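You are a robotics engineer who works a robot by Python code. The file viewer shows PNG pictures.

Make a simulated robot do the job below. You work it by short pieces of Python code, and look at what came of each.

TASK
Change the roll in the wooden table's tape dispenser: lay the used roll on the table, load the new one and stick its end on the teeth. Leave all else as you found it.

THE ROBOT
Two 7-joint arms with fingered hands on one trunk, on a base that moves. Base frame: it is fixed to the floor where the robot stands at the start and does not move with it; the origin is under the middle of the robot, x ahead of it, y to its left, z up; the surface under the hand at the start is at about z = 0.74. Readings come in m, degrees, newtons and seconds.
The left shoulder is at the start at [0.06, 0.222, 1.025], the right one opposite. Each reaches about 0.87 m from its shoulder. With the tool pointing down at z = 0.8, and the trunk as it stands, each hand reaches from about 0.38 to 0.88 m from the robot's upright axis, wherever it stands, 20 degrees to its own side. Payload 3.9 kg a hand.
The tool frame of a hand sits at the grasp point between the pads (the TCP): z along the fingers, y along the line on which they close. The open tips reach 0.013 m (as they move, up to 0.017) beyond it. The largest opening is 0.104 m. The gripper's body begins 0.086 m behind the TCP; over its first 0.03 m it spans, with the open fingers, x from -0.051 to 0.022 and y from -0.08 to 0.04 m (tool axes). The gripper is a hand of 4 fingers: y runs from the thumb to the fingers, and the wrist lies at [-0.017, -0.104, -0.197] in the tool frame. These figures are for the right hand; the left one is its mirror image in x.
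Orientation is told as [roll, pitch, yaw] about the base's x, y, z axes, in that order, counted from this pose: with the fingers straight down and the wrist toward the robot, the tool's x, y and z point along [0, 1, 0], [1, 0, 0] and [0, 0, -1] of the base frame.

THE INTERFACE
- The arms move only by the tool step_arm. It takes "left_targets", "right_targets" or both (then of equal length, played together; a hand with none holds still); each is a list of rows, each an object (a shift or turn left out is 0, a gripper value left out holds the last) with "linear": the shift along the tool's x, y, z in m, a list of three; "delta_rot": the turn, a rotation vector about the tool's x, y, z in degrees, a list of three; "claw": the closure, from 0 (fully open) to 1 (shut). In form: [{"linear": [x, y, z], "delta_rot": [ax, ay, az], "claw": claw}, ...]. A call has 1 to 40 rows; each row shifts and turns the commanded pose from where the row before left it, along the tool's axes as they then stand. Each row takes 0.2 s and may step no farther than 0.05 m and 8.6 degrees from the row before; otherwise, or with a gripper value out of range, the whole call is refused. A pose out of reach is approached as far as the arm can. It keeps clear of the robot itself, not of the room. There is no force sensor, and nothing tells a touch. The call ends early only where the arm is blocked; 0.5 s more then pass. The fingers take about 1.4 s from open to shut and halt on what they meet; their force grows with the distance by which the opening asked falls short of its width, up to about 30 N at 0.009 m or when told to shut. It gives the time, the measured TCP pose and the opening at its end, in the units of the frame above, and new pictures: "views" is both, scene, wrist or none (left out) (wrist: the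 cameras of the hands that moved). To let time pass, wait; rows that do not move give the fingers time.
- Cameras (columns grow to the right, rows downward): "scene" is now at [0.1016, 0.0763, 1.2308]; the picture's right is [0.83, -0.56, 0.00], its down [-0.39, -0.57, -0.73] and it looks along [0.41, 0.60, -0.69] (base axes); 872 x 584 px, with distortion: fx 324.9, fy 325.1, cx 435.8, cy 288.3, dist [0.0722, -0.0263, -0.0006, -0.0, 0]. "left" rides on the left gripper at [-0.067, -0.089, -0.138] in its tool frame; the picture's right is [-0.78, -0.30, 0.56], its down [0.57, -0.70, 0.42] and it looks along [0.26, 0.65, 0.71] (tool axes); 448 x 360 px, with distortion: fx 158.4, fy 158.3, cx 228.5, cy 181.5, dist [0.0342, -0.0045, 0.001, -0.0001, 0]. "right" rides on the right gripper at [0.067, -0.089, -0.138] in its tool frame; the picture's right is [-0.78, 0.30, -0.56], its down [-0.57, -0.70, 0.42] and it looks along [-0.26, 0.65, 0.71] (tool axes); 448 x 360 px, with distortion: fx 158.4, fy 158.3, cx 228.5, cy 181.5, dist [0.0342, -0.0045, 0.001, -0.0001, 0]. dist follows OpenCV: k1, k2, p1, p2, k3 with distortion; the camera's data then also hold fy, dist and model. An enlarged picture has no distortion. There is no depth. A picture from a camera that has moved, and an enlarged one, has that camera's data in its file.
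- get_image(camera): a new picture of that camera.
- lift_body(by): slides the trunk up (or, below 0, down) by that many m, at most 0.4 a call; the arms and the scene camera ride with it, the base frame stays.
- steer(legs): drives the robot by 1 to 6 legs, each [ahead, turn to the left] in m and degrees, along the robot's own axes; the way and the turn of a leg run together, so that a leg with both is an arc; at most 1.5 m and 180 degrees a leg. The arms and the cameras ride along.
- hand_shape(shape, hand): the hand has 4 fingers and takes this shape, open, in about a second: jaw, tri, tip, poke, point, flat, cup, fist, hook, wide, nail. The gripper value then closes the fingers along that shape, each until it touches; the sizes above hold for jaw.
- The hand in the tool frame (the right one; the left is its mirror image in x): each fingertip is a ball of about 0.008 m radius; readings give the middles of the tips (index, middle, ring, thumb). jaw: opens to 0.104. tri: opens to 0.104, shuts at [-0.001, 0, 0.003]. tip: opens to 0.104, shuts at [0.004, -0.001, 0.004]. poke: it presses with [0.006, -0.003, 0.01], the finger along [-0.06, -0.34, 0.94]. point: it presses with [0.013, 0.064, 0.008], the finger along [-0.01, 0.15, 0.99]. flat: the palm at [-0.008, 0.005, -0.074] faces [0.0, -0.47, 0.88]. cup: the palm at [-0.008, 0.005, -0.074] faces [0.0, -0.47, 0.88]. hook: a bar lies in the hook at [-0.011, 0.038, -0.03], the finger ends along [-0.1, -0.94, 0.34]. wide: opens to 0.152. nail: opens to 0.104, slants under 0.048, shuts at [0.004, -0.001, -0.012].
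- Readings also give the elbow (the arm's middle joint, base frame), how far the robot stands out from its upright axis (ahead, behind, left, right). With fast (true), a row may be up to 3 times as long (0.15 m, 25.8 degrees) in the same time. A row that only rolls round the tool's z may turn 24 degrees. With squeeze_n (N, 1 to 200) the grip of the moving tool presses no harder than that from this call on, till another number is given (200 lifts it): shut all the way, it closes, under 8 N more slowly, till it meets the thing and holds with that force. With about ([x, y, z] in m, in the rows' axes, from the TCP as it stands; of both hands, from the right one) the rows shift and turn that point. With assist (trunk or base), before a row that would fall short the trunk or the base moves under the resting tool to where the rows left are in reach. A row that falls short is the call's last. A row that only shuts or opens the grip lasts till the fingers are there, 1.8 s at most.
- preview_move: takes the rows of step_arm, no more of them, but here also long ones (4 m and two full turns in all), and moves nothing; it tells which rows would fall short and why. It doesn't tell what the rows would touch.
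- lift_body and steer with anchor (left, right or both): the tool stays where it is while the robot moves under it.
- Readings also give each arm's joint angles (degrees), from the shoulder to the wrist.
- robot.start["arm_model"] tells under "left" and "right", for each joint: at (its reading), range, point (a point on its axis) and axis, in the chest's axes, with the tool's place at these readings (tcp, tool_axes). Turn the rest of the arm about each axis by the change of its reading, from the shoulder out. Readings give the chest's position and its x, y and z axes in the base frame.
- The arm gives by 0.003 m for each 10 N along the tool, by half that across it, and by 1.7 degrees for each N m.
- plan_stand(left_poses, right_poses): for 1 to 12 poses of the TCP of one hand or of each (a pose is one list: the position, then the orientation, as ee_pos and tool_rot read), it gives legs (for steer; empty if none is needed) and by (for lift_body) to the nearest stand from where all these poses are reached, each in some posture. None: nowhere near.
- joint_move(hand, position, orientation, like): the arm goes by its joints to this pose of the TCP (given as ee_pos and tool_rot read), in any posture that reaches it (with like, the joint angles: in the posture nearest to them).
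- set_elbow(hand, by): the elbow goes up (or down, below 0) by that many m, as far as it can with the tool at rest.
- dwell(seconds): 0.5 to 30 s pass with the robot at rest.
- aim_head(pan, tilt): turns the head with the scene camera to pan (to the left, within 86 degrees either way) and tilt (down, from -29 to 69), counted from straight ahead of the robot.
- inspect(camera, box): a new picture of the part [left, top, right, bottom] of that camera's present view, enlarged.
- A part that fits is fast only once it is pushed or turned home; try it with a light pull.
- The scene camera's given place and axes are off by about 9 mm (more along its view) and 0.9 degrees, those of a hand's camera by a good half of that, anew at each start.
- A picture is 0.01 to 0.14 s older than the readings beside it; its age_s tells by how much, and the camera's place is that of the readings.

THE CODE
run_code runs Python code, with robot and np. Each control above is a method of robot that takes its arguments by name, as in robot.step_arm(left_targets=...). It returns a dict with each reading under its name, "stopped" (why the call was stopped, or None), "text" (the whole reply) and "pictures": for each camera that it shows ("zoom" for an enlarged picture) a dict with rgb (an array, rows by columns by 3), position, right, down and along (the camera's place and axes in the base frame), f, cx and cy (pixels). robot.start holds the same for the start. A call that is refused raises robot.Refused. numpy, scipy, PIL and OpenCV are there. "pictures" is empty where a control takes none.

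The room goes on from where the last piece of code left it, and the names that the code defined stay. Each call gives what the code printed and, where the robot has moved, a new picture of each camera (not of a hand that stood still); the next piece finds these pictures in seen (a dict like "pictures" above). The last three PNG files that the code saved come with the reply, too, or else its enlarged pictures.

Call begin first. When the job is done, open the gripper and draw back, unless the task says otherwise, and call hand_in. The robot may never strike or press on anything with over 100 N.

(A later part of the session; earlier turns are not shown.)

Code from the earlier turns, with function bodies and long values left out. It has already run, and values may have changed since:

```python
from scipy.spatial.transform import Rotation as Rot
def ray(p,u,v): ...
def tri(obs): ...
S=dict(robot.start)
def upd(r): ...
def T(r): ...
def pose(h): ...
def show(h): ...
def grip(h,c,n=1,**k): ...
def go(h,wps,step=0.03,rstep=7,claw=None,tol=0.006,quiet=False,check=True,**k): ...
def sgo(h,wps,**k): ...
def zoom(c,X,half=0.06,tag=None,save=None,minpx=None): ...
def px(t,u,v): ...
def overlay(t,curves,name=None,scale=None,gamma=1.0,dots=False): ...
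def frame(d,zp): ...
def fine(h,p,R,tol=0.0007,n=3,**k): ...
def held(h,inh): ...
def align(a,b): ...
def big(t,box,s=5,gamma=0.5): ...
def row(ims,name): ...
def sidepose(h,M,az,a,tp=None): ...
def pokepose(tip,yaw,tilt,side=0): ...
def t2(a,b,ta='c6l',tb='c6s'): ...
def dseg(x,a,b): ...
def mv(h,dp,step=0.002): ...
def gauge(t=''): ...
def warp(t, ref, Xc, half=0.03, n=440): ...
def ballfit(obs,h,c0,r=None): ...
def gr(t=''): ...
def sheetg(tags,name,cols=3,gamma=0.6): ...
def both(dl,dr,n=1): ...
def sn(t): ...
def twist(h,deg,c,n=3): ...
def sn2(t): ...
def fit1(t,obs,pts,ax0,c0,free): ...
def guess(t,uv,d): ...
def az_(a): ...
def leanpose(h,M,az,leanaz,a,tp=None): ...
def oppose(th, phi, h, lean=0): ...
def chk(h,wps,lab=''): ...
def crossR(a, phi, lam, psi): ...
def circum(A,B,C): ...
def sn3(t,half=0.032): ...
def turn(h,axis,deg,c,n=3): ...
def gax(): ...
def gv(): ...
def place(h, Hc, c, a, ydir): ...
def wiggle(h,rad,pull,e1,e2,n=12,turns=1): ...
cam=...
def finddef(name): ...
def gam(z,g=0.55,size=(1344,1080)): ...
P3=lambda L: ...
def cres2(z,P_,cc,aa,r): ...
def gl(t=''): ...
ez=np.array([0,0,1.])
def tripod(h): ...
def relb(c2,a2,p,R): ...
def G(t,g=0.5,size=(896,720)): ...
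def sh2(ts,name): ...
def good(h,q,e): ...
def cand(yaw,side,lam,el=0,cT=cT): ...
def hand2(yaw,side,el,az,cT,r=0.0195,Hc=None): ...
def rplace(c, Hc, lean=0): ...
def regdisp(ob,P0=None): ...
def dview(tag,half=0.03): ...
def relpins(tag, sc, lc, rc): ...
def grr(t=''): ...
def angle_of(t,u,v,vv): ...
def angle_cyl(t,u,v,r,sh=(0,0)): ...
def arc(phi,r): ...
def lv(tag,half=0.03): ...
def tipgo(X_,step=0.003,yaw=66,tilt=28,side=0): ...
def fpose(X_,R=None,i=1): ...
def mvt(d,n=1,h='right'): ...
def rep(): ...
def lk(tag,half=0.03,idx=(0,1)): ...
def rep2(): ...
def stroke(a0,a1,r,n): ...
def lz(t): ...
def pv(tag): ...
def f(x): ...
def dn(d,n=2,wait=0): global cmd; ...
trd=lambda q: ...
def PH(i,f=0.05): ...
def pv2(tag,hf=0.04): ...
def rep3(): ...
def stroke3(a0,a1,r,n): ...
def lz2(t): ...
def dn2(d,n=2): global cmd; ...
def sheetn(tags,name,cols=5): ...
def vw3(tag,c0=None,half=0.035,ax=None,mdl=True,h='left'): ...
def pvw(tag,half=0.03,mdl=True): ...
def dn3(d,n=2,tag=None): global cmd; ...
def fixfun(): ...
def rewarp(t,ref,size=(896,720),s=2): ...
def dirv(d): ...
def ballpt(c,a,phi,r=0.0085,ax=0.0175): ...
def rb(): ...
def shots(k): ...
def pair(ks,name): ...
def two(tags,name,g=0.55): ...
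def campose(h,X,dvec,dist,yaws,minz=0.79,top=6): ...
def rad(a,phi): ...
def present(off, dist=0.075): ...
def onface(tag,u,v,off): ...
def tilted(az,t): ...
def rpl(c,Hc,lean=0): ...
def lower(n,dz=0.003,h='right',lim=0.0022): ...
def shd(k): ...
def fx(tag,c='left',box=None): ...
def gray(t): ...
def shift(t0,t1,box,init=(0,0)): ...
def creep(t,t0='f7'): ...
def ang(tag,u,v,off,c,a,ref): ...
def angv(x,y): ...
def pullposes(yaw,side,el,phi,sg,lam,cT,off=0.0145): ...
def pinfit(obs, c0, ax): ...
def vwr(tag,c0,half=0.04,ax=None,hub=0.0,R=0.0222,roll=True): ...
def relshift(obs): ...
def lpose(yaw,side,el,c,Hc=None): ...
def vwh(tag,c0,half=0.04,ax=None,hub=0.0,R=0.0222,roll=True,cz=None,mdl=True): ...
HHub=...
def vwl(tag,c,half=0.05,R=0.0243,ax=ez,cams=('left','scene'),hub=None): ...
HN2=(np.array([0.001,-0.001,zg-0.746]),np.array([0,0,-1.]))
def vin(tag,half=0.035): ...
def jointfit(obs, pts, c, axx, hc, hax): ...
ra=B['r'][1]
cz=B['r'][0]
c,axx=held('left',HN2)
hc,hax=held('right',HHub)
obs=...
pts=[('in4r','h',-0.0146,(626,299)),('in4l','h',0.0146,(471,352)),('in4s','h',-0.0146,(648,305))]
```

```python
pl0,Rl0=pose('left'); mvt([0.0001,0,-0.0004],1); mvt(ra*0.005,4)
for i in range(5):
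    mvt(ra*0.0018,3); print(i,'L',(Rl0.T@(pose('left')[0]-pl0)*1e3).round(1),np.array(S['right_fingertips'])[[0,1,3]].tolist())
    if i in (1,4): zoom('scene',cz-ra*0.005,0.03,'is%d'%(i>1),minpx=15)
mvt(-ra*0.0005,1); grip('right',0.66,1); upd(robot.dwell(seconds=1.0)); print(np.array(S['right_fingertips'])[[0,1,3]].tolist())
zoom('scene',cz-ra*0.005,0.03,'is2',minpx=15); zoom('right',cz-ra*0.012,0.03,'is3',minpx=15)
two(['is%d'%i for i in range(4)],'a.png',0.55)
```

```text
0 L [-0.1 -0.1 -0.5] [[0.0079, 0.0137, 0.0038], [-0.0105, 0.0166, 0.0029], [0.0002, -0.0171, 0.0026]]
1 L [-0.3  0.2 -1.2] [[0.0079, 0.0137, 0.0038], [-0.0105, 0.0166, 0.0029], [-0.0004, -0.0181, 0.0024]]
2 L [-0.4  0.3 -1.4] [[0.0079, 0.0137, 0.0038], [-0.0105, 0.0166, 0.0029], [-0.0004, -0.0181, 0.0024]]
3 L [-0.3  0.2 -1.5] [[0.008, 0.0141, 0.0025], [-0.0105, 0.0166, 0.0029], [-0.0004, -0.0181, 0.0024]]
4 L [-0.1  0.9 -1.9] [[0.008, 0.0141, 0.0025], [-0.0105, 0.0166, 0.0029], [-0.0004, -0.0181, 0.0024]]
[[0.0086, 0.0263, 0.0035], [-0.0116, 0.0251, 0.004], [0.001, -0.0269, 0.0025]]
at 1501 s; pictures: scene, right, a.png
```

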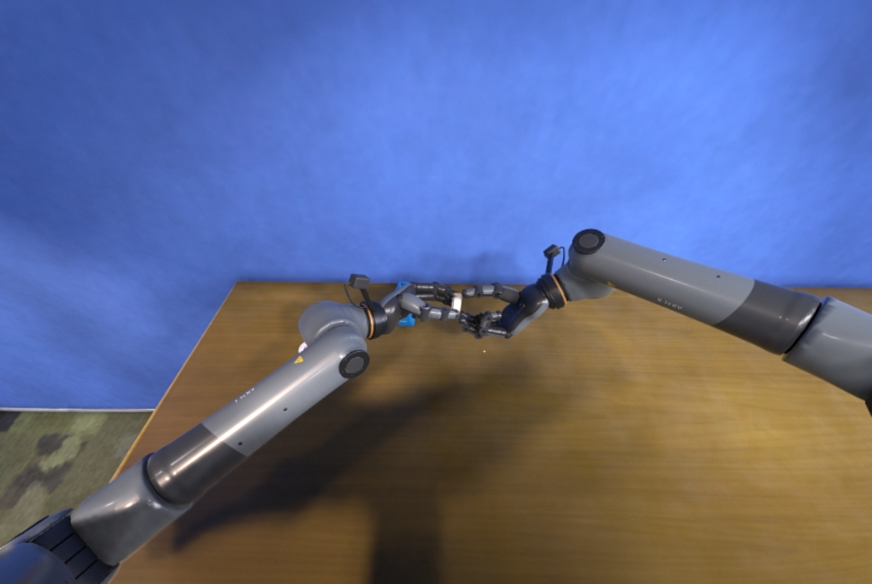

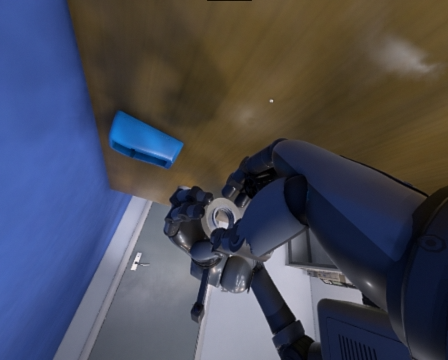

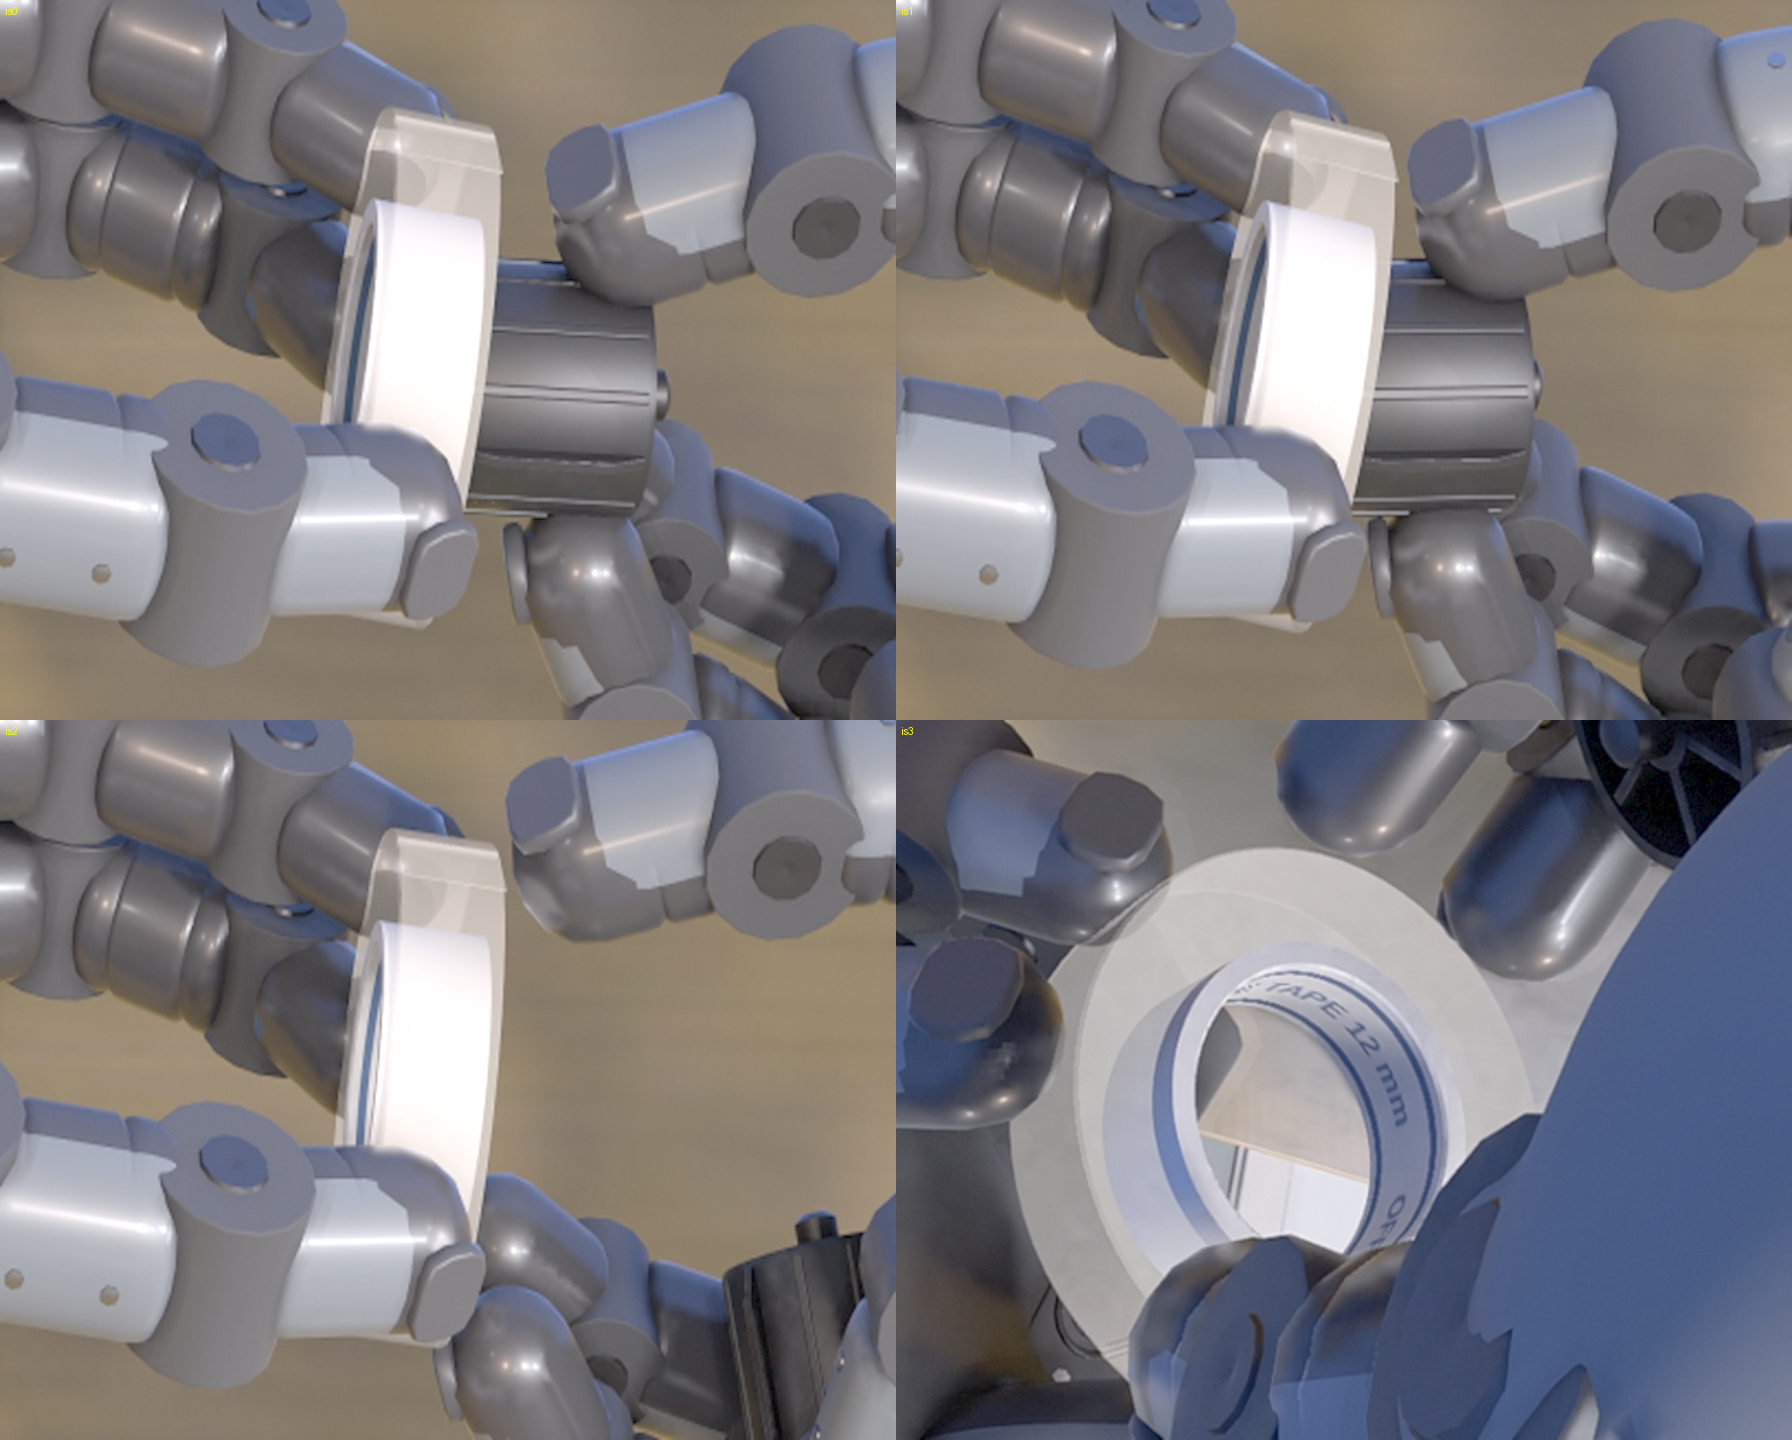

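```python
pr,Rr=pose('right'); X=pr+Rr@np.array([0,0.035,-0.035])
show('right'); print(np.array(S['right_fingertips']), Rr)
for cn,nm in (('right','a.png'),('left','b.png'),('scene','c.png')):
    z=zoom(cn,X,0.055,'fl'+cn[0],minpx=15); overlay(z,[],nm,gamma=0.5)
```

```text
right pos [0.6811 0.0225 0.8794] rpy [-114.3   73.6  155. ] gap 0.036 q [51.3, 64.3, -60.3, 97.1, 138.8, -56.3, 115.8] elbow [ 0.404  -0.3613  1.0719] t 1500.6
[[ 0.0086  0.0263  0.0035]
 [-0.0116  0.0251  0.004 ]
 [-0.0294 -0.0072 -0.0535]
 [ 0.001  -0.0269  0.0025]] [[ 0.9663 -0.2559  0.0274]
 [ 0.0035  0.1193  0.9928]
 [-0.2573 -0.9593  0.1162]]
at 1501 s; pictures: a.png, b.png, c.png
```

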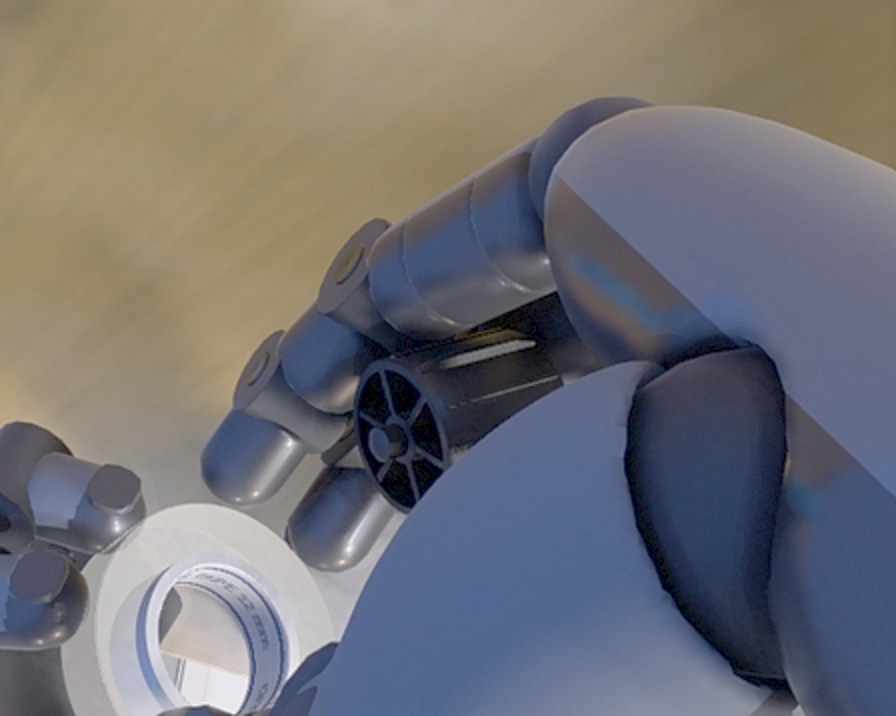

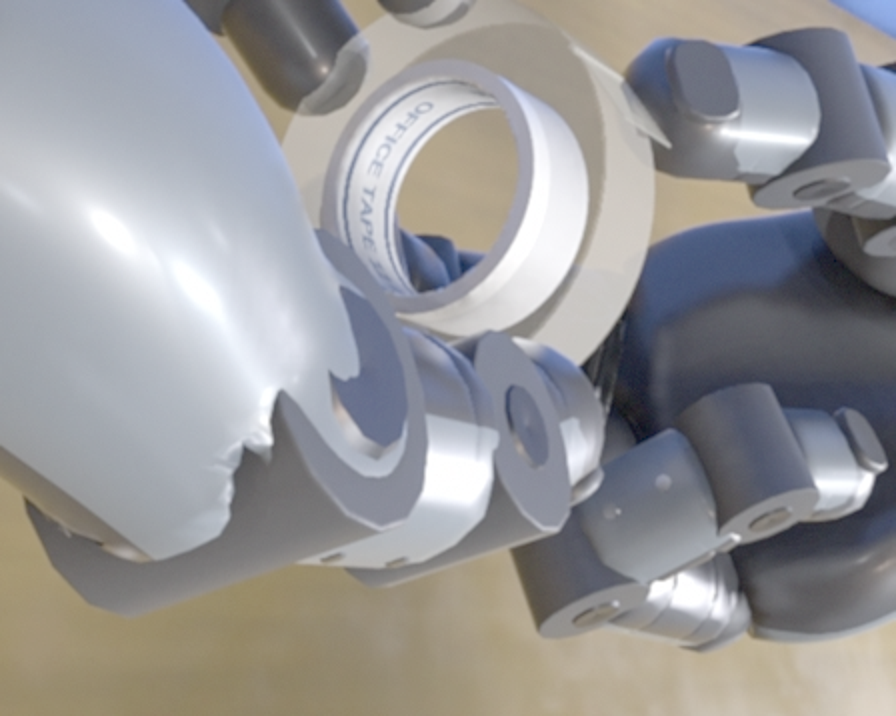

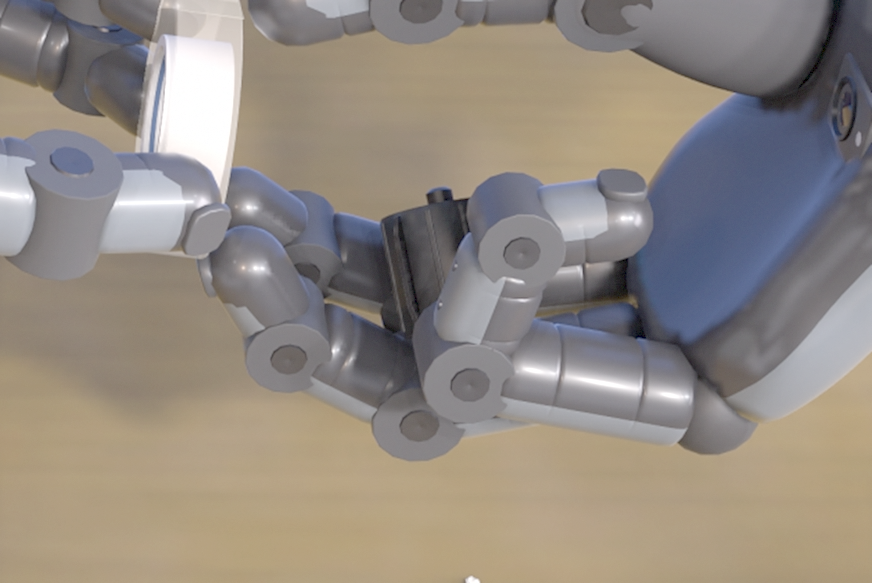

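```python
def ontoolx(t,u,v,x):
    o,d=ray(*px(t,u,v)); o=Rr.T@(o-pr); d=Rr.T@d; return (o+d*(x-o[0])/d[0]).round(4)
print('mid PIP',ontoolx('fls',419,426,-0.02),'mid DIP',ontoolx('fls',288,360,-0.02),'ring PIP',ontoolx('fls',470,385,-0.04),'ring MCP',ontoolx('fls',718,420,-0.033))
print('idx PIP',ontoolx('flr',350,262,0.02),'idx DIP',ontoolx('flr',258,368,0.019))
Pt,et=tri([px('fls',438,190),px('flr',380,441)]); print('top pin',Rr.T@(Pt-pr),et)
LOW=[((0.011,0.057,-0.036),0.012),((-0.011,0.057,-0.036),0.012),((0.011,0.043,-0.008),0.011),((-0.011,0.043,-0.008),0.011),((0.009,0.026,0.004),0.01),((0.013,0.035,-0.085),0.013),((-0.03,0.035,-0.085),0.013),((0.014,-0.04,-0.07),0.016),((0.067,-0.089,-0.138),0.03),((-0.017,-0.104,-0.197),0.06)]
def lowest(R): 
    h=[(R@np.array(p))[2]-r for p,r in LOW]; return min(h),int(np.argmin(h))
def Rpalm(roll,pitch,yaw=0):
    R=frame([0,0,-1.],[0,1.,0]); R=R@Rot.from_rotvec([0,0,-np.radians(roll)]).as_matrix()
    return Rot.from_rotvec([0,0,np.radians(yaw)]).as_matrix()@Rot.from_rotvec([-np.radians(pitch),0,0]).as_matrix()@R
print(Rpalm(15,-6).round(2),Rpalm(-15,-6).round(2))
```

```text
mid PIP [-0.02    0.0498 -0.0309] mid DIP [-0.02    0.0379 -0.0041] ring PIP [-0.04    0.0241 -0.0324] ring MCP [-0.033   0.0313 -0.0805]
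idx PIP [ 0.02    0.0447 -0.0298] idx DIP [ 0.019   0.0355 -0.0073]
top pin [ 0.0067  0.0154 -0.0311] [0.0005285438890030153, 0.0005285438890031693]
[[ 0.97  0.26  0.  ]
 [-0.03  0.1   0.99]
 [ 0.26 -0.96  0.1 ]] [[ 0.97 -0.26  0.  ]
 [ 0.03  0.1   0.99]
 [-0.26 -0.96  0.1 ]]
at 1501 s; pictures: none, as the robot has not moved
```

```python
LOW[0]=((0.011,0.049,-0.031),0.012); LOW[1]=((-0.011,0.050,-0.031),0.012); LOW[2]=((0.011,0.038,-0.005),0.011); LOW[3]=((-0.011,0.038,-0.005),0.011)
for uv in ((0.62,-0.12),(0.58,-0.10),(0.56,-0.16)):
  for yaw in (0,-15):
    wp=[]
    for roll,pitch in ((-15,0),(-35,8),(-60,15)):
        R_=Rpalm(roll,pitch,yaw); h,i=lowest(R_); wp.append((np.array([*uv,0.743-h]),R_))
    chk('right',wp,str((uv,yaw,[round(w[0][2],3) for w in wp],i)))
```

```text
((0.62, -0.12), 0, [np.float64(0.805), np.float64(0.797), np.float64(0.78)], 2) right [ 53.  64. -71.  78. 142. -89. 140.] err 0.0 elb [ 0.41 -0.36  1.07] maxflex 98.0 min|q6| 59.0
((0.62, -0.12), -15, [np.float64(0.805), np.float64(0.797), np.float64(0.78)], 2) right [ 48.  73. -69.  89. 147. -74. 146.] err 0.0 elb [ 0.37 -0.39  1.09] maxflex 107.0 min|q6| 47.0
((0.58, -0.1), 0, [np.float64(0.805), np.float64(0.797), np.float64(0.78)], 2) right [ 50.  70. -71.  91. 142. -82. 142.] err 0.0 elb [ 0.39 -0.38  1.08] maxflex 107.0 min|q6| 57.0
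((0.58, -0.1), -15, [np.float64(0.805), np.float64(0.797), np.float64(0.78)], 2) right [ 45.  78. -70. 100. 147. -68. 147.] err 0.0 elb [ 0.35 -0.4   1.1 ] maxflex 117.0 min|q6| 40.0
((0.56, -0.16), 0, [np.float64(0.805), np.float64(0.797), np.float64(0.78)], 2) right [ 46.  76. -70.  90. 142. -87. 136.] err 0.0 elb [ 0.36 -0.4   1.09] maxflex 104.0 min|q6| 58.0
((0.56, -0.16), -15, [np.float64(0.805), np.float64(0.797), np.float64(0.78)], 2) right [ 41.  83. -68.  98. 149. -74. 140.] err 0.0 elb [ 0.33 -0.41  1.11] maxflex 112.0 min|q6| 47.0
at 1501 s; pictures: none, as the robot has not moved
```

```python
mvt(-ra*0.01,4); mvt(-ra*0.03,5)
pr,Rr=pose('right'); h,i=lowest(Rr); print(h,i)
go('right',[(np.array([0.61,-0.10,0.85]),Rr),(np.array([0.60,-0.11,0.746-h]),Rr)],step=0.008)
def vwp(tag,half=0.06):
    pr,Rr=pose('right'); X=pr+Rr@np.array([0,0.03,-0.033])
    for cn,nm in (('right','a.png'),('left','b.png'),('scene','c.png')):
        z=zoom(cn,X,half,tag+cn[0],minpx=15); overlay(z,[],nm,gamma=0.55)
vwp('fm')
```

```text
-0.06543632823573764 0
right pos [ 0.5991 -0.1115  0.8091] rpy [-114.4   73.7  154.9] gap 0.036 q [34.2, 79.1, -57.6, 98.9, 147.3, -62.4, 94.2] elbow [ 0.3238 -0.4083  1.0859] t 1507.6
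at 1508 s; pictures: scene, right, a.png, b.png, c.png
```

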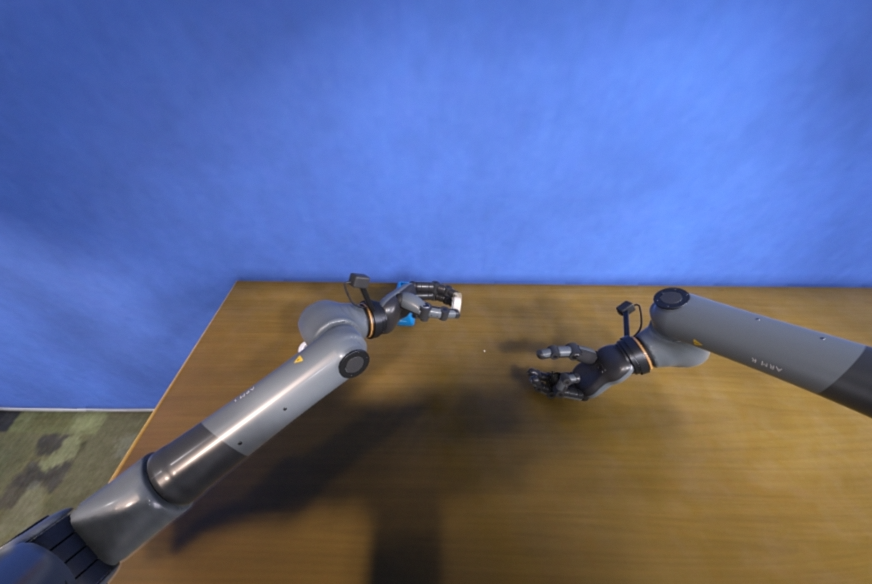

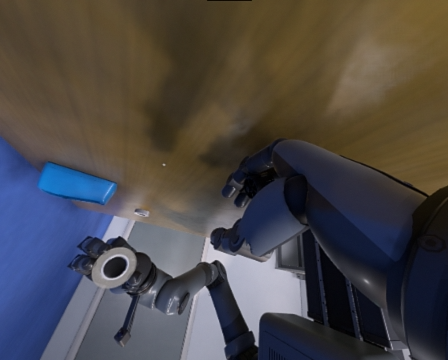

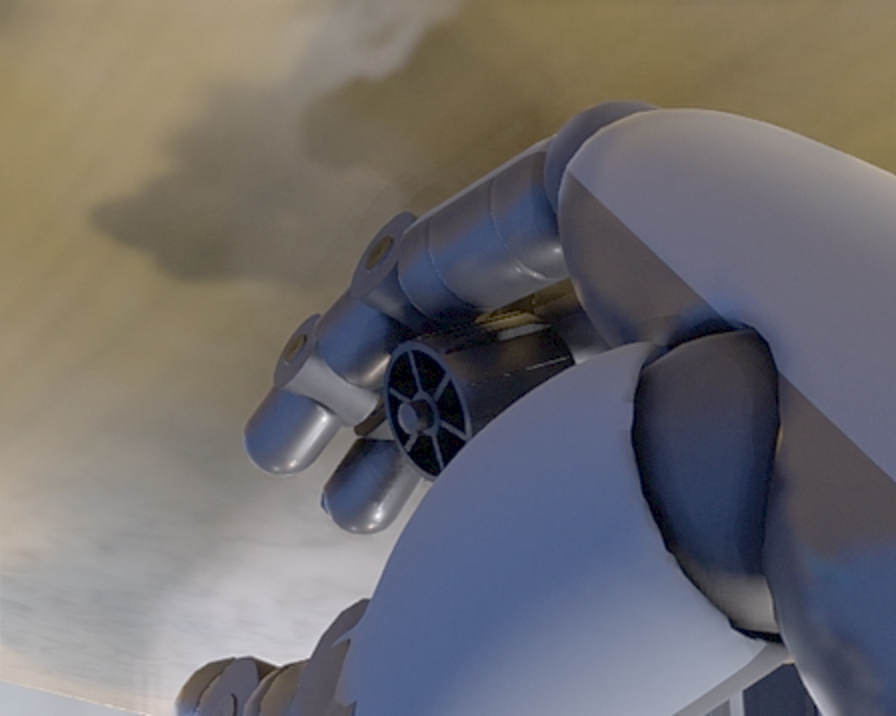

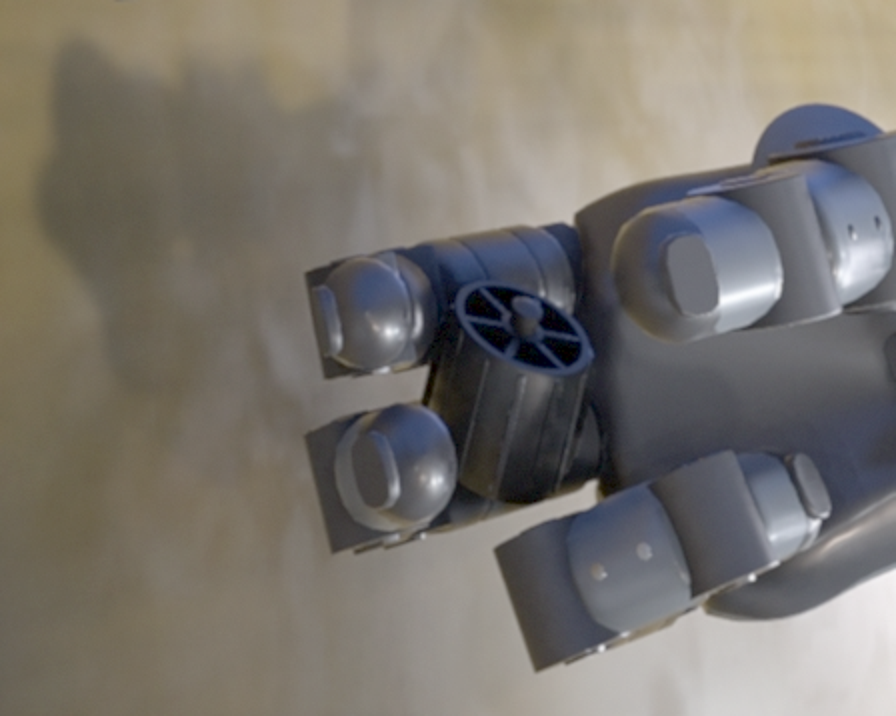

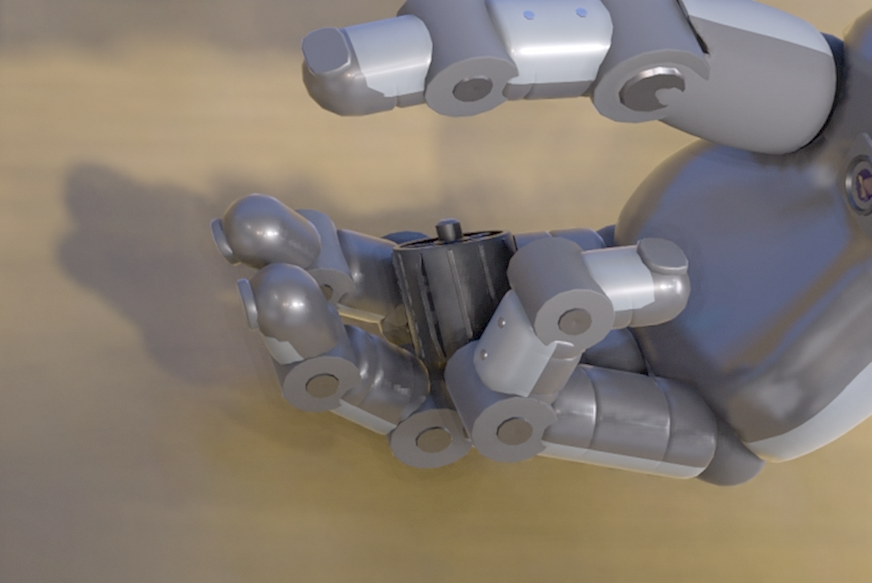

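```python
def palmgo(roll,pitch,cl=0.003,yaw=0):
    pr,Rr=pose('right'); K=np.array([0.011,0.049,-0.031]); k=pr+Rr@K
    R_=Rpalm(roll,pitch,yaw); h,i=lowest(R_); p_=k-R_@K; p_[2]=0.74+cl-h
    go('right',[(p_,R_)],step=0.003,rstep=1.5,quiet=True,tol=0.01); p,R=pose('right'); print(roll,pitch,'clear',round(p[2]+lowest(R)[0]-0.74,4),i)
tg=[]
for j,(r_,p_) in enumerate(((-25,0),(-35,6),(-45,10),(-55,14))):
    palmgo(r_,p_); pr,Rr=pose('right'); zoom('scene',pr+Rr@np.array([0.01,0.03,-0.033]),0.07,'fr%d'%j,minpx=15); tg.append('fr%d'%j)
two(tg,'a.png',0.6)
```

```text
-25 0 clear 0.0048 0
-35 6 clear 0.0023 0
-45 10 clear 0.003 0
-55 14 clear 0.0045 0
at 1516 s; pictures: scene, right, a.png
```

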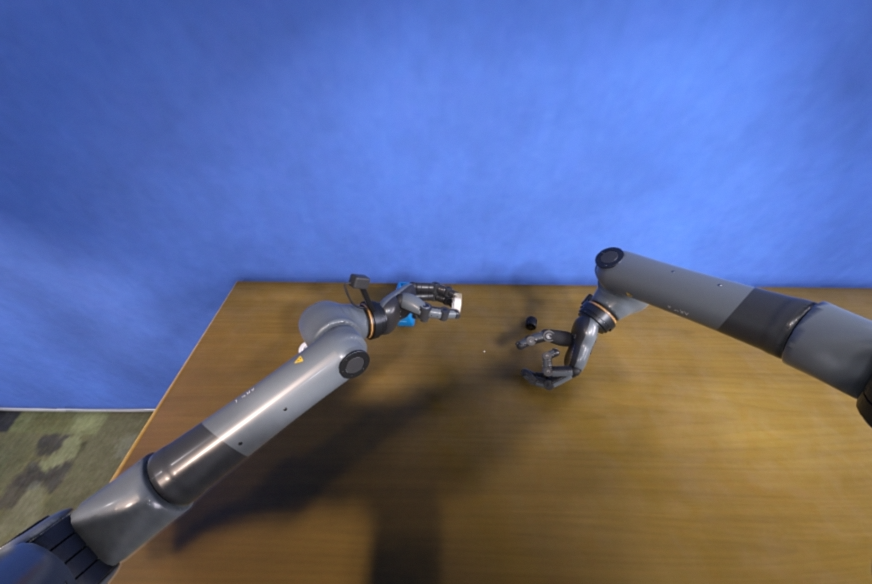

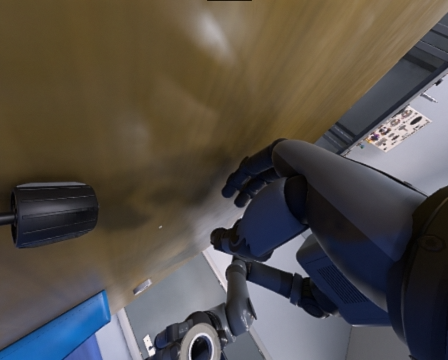

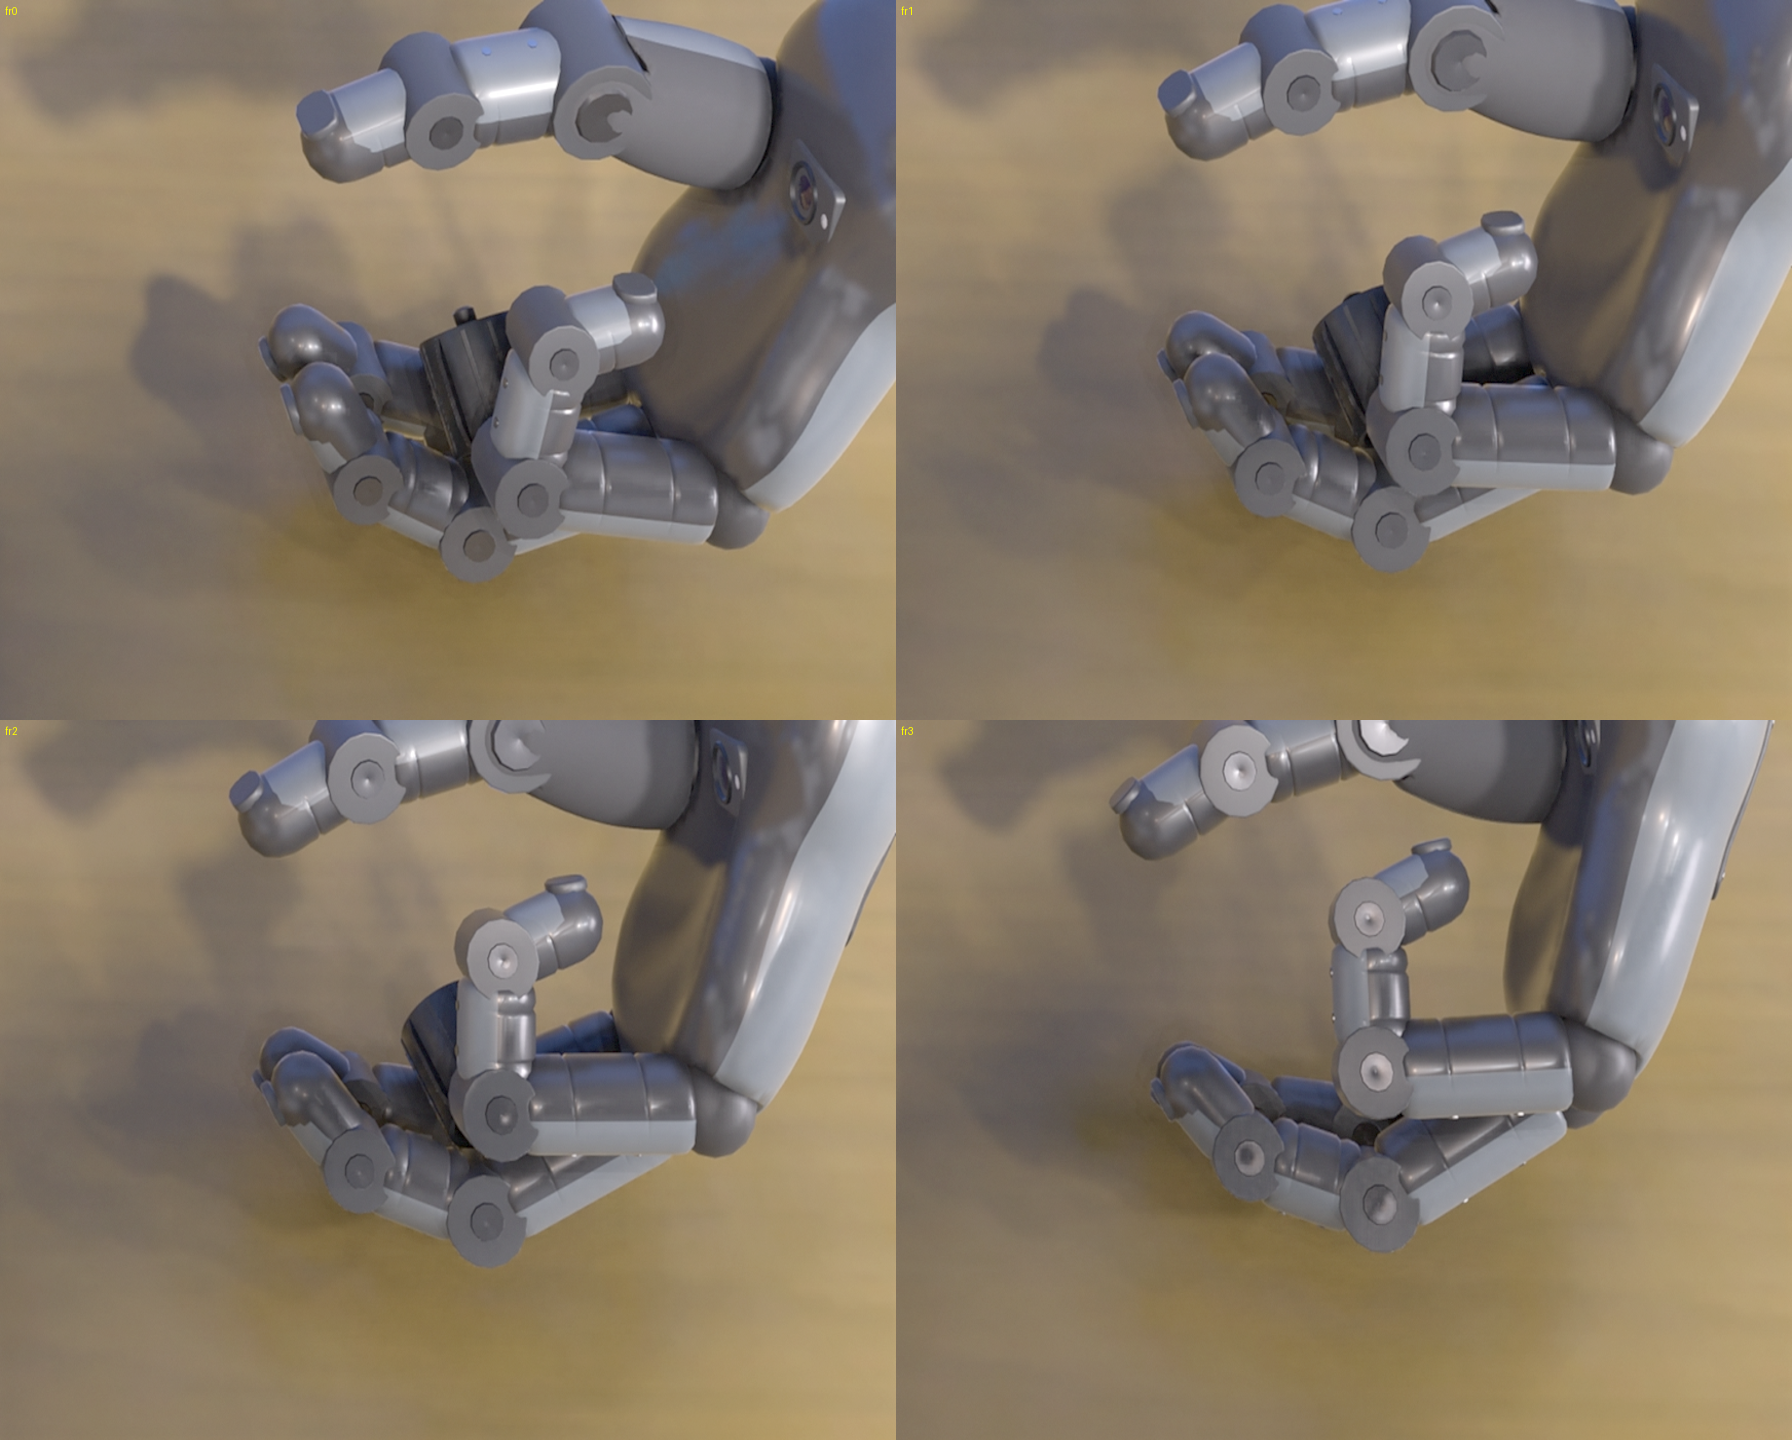

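```python
mvt([0,0,0.03],3); upd(robot.dwell(seconds=1.0))
r=upd(robot.get_image(camera='scene')); ps=cam(r['pictures']['scene'],'scene'); o,d=ray(ps,531,323); Xh=o+d*(0.752-o[2])/d[2]; print(Xh)
for cn,nm in (('right','a.png'),('left','b.png'),('scene','c.png')):
    z=zoom(cn,Xh,0.04,'ht'+cn[0],minpx=15); overlay(z,[],nm,gamma=0.55)
```

```text
[ 0.7462 -0.1393  0.752 ]
at 1519 s; pictures: scene, right, a.png, b.png, c.png
```

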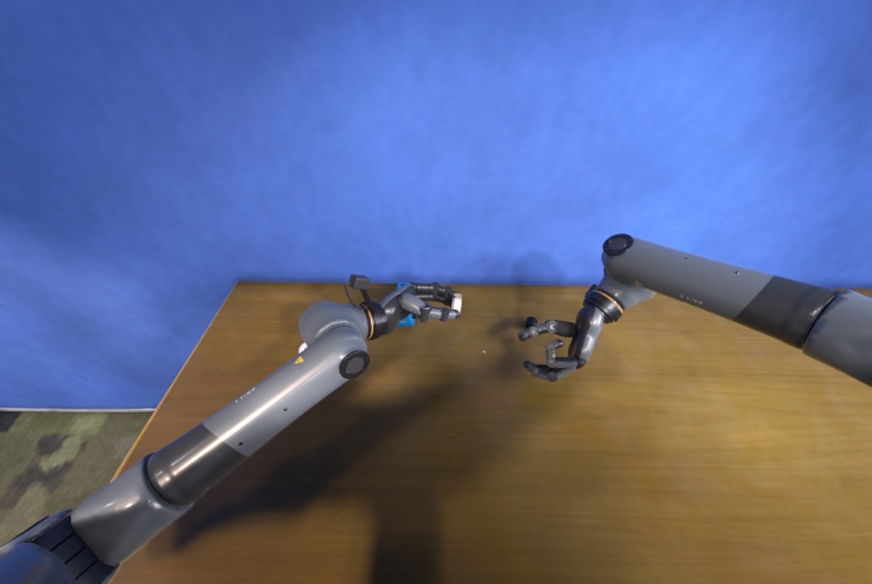

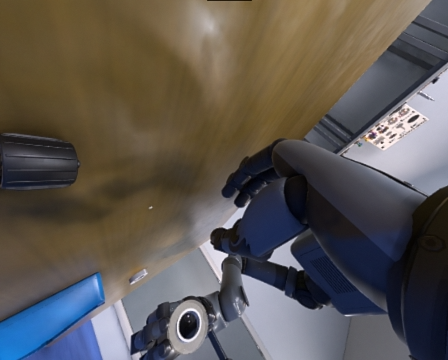

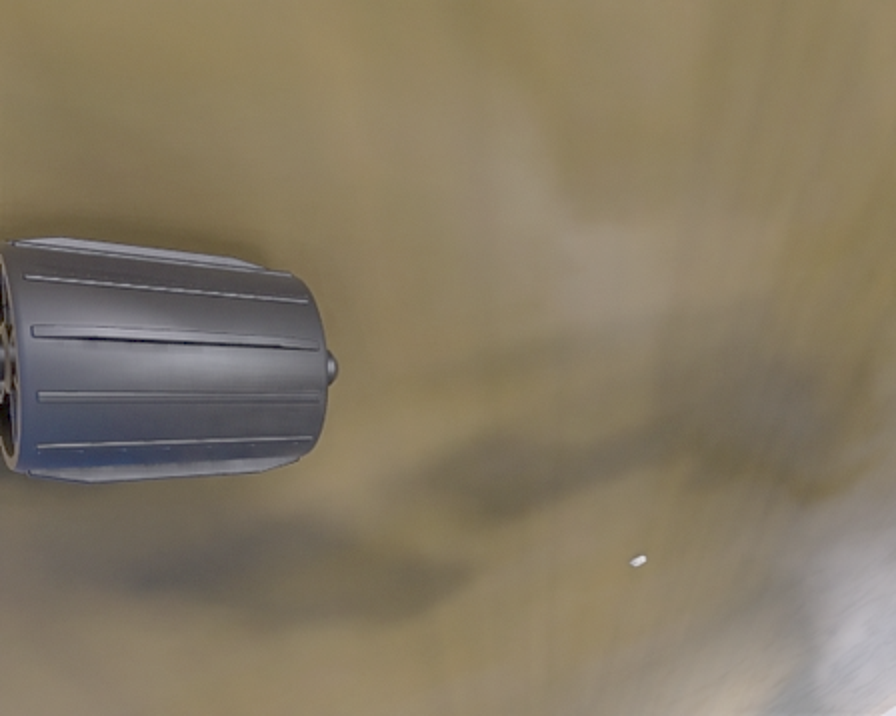

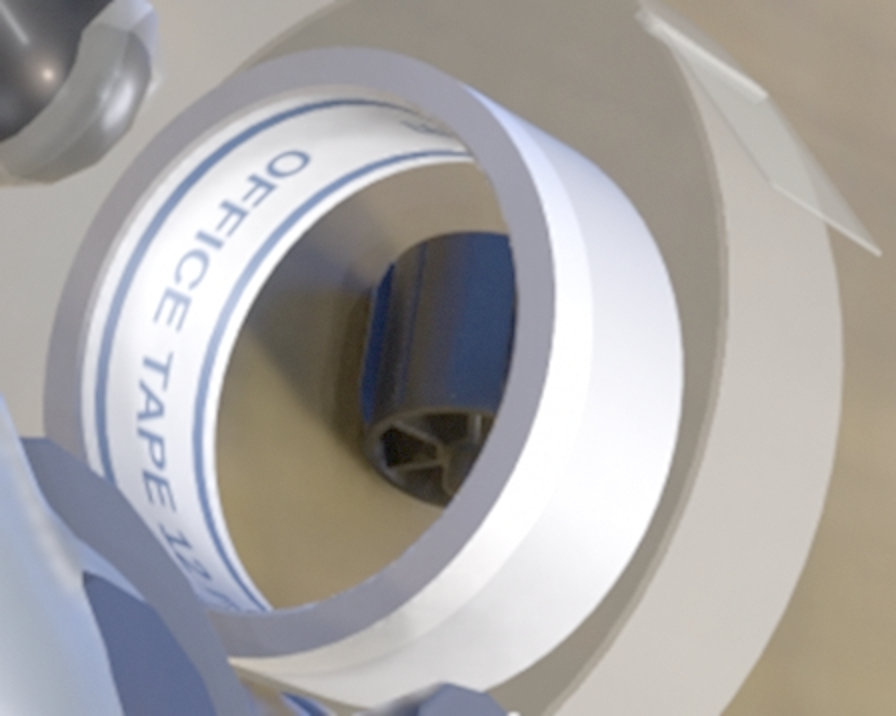

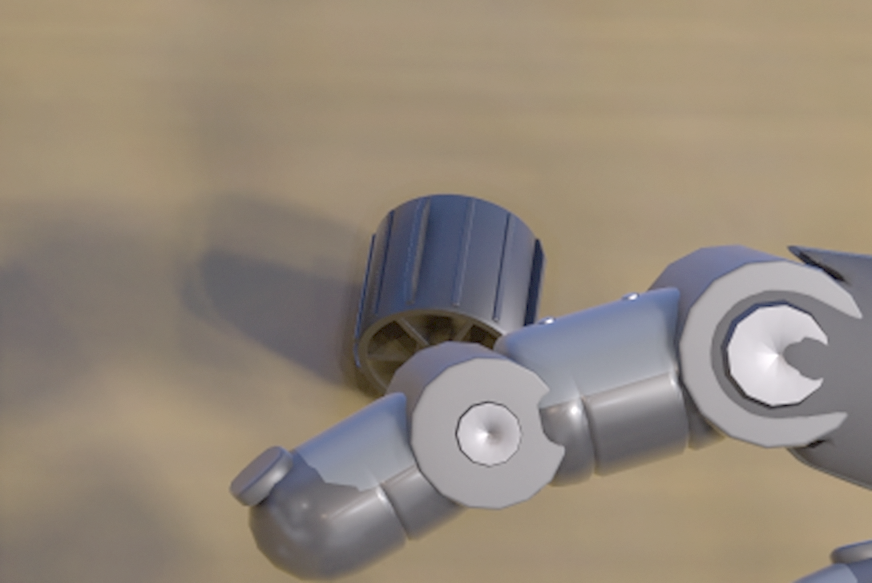

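```python
go('right',[(np.array([0.62,-0.17,0.88]),Rpalm(-15,20)),(np.array([0.63,-0.19,0.89]),T([35,30,15]))],step=0.02,rstep=6)
cN4=np.array([0.605,0.05,0.746])
pG,RG=place('left',HN2,cN4,ez,az_(10))
wp=[(np.array([0.66,0.05,0.85]),T([-40,15,5])),(np.array([0.625,0.05,0.80]),T([0,0,10])),(pG+[0,0,0.012],RG)]
chk('left',wp); sgo('left',wp,step=0.015,rstep=4); fine('left',pG+[0,0,0.010],RG)
grip('left',1.0,1,squeeze_n=8)
mvt([0,0,-0.005],3,'left'); lower(4,0.0015,'left',lim=0.0014); show('left')
c,axx=held('left',HN2); vwl('nd1',c,ax=axx,cams=('left','right'))
```

```text
right pos [ 0.6282 -0.191   0.89  ] rpy [35.1 29.9 15.3] gap 0.036 q [49.5, 90.5, -55.5, 108.7, 119.0, -62.7, 27.0] elbow [ 0.319  -0.4149  1.159 ] t 1524.3
 left [ 44.  28. -77. 113.  11. -96.  98.] err 0.0 elb [0.43 0.39 0.94] maxflex 120.0 min|q6| 41.0
left pos [0.6058 0.0477 0.7658] rpy [-0.1 -0.1 10.3] gap 0.0381 q [43.7, 27.7, -77.1, 112.9, 10.9, -96.2, 98.1] elbow [0.4259 0.388  0.9443] t 1529.8
left pos [0.6061 0.0491 0.7633] rpy [ 0.3  0.  10.2] gap 0.0382 q [43.7, 27.6, -77.3, 112.4, 10.8, -96.1, 97.9] elbow [0.4289 0.3853 0.9437] t 1531.9
z 0.7562 lag 1.4
z 0.7546 lag 1.3
z 0.7540 lag 2.2
left pos [0.6052 0.0493 0.754 ] rpy [ 0.3  0.  10.2] gap 0.0385 q [43.2, 27.3, -77.9, 111.1, 10.1, -94.9, 98.1] elbow [0.4245 0.385  0.9441] t 1535.5
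at 1536 s; pictures: scene, right, left, a.png, b.png
```

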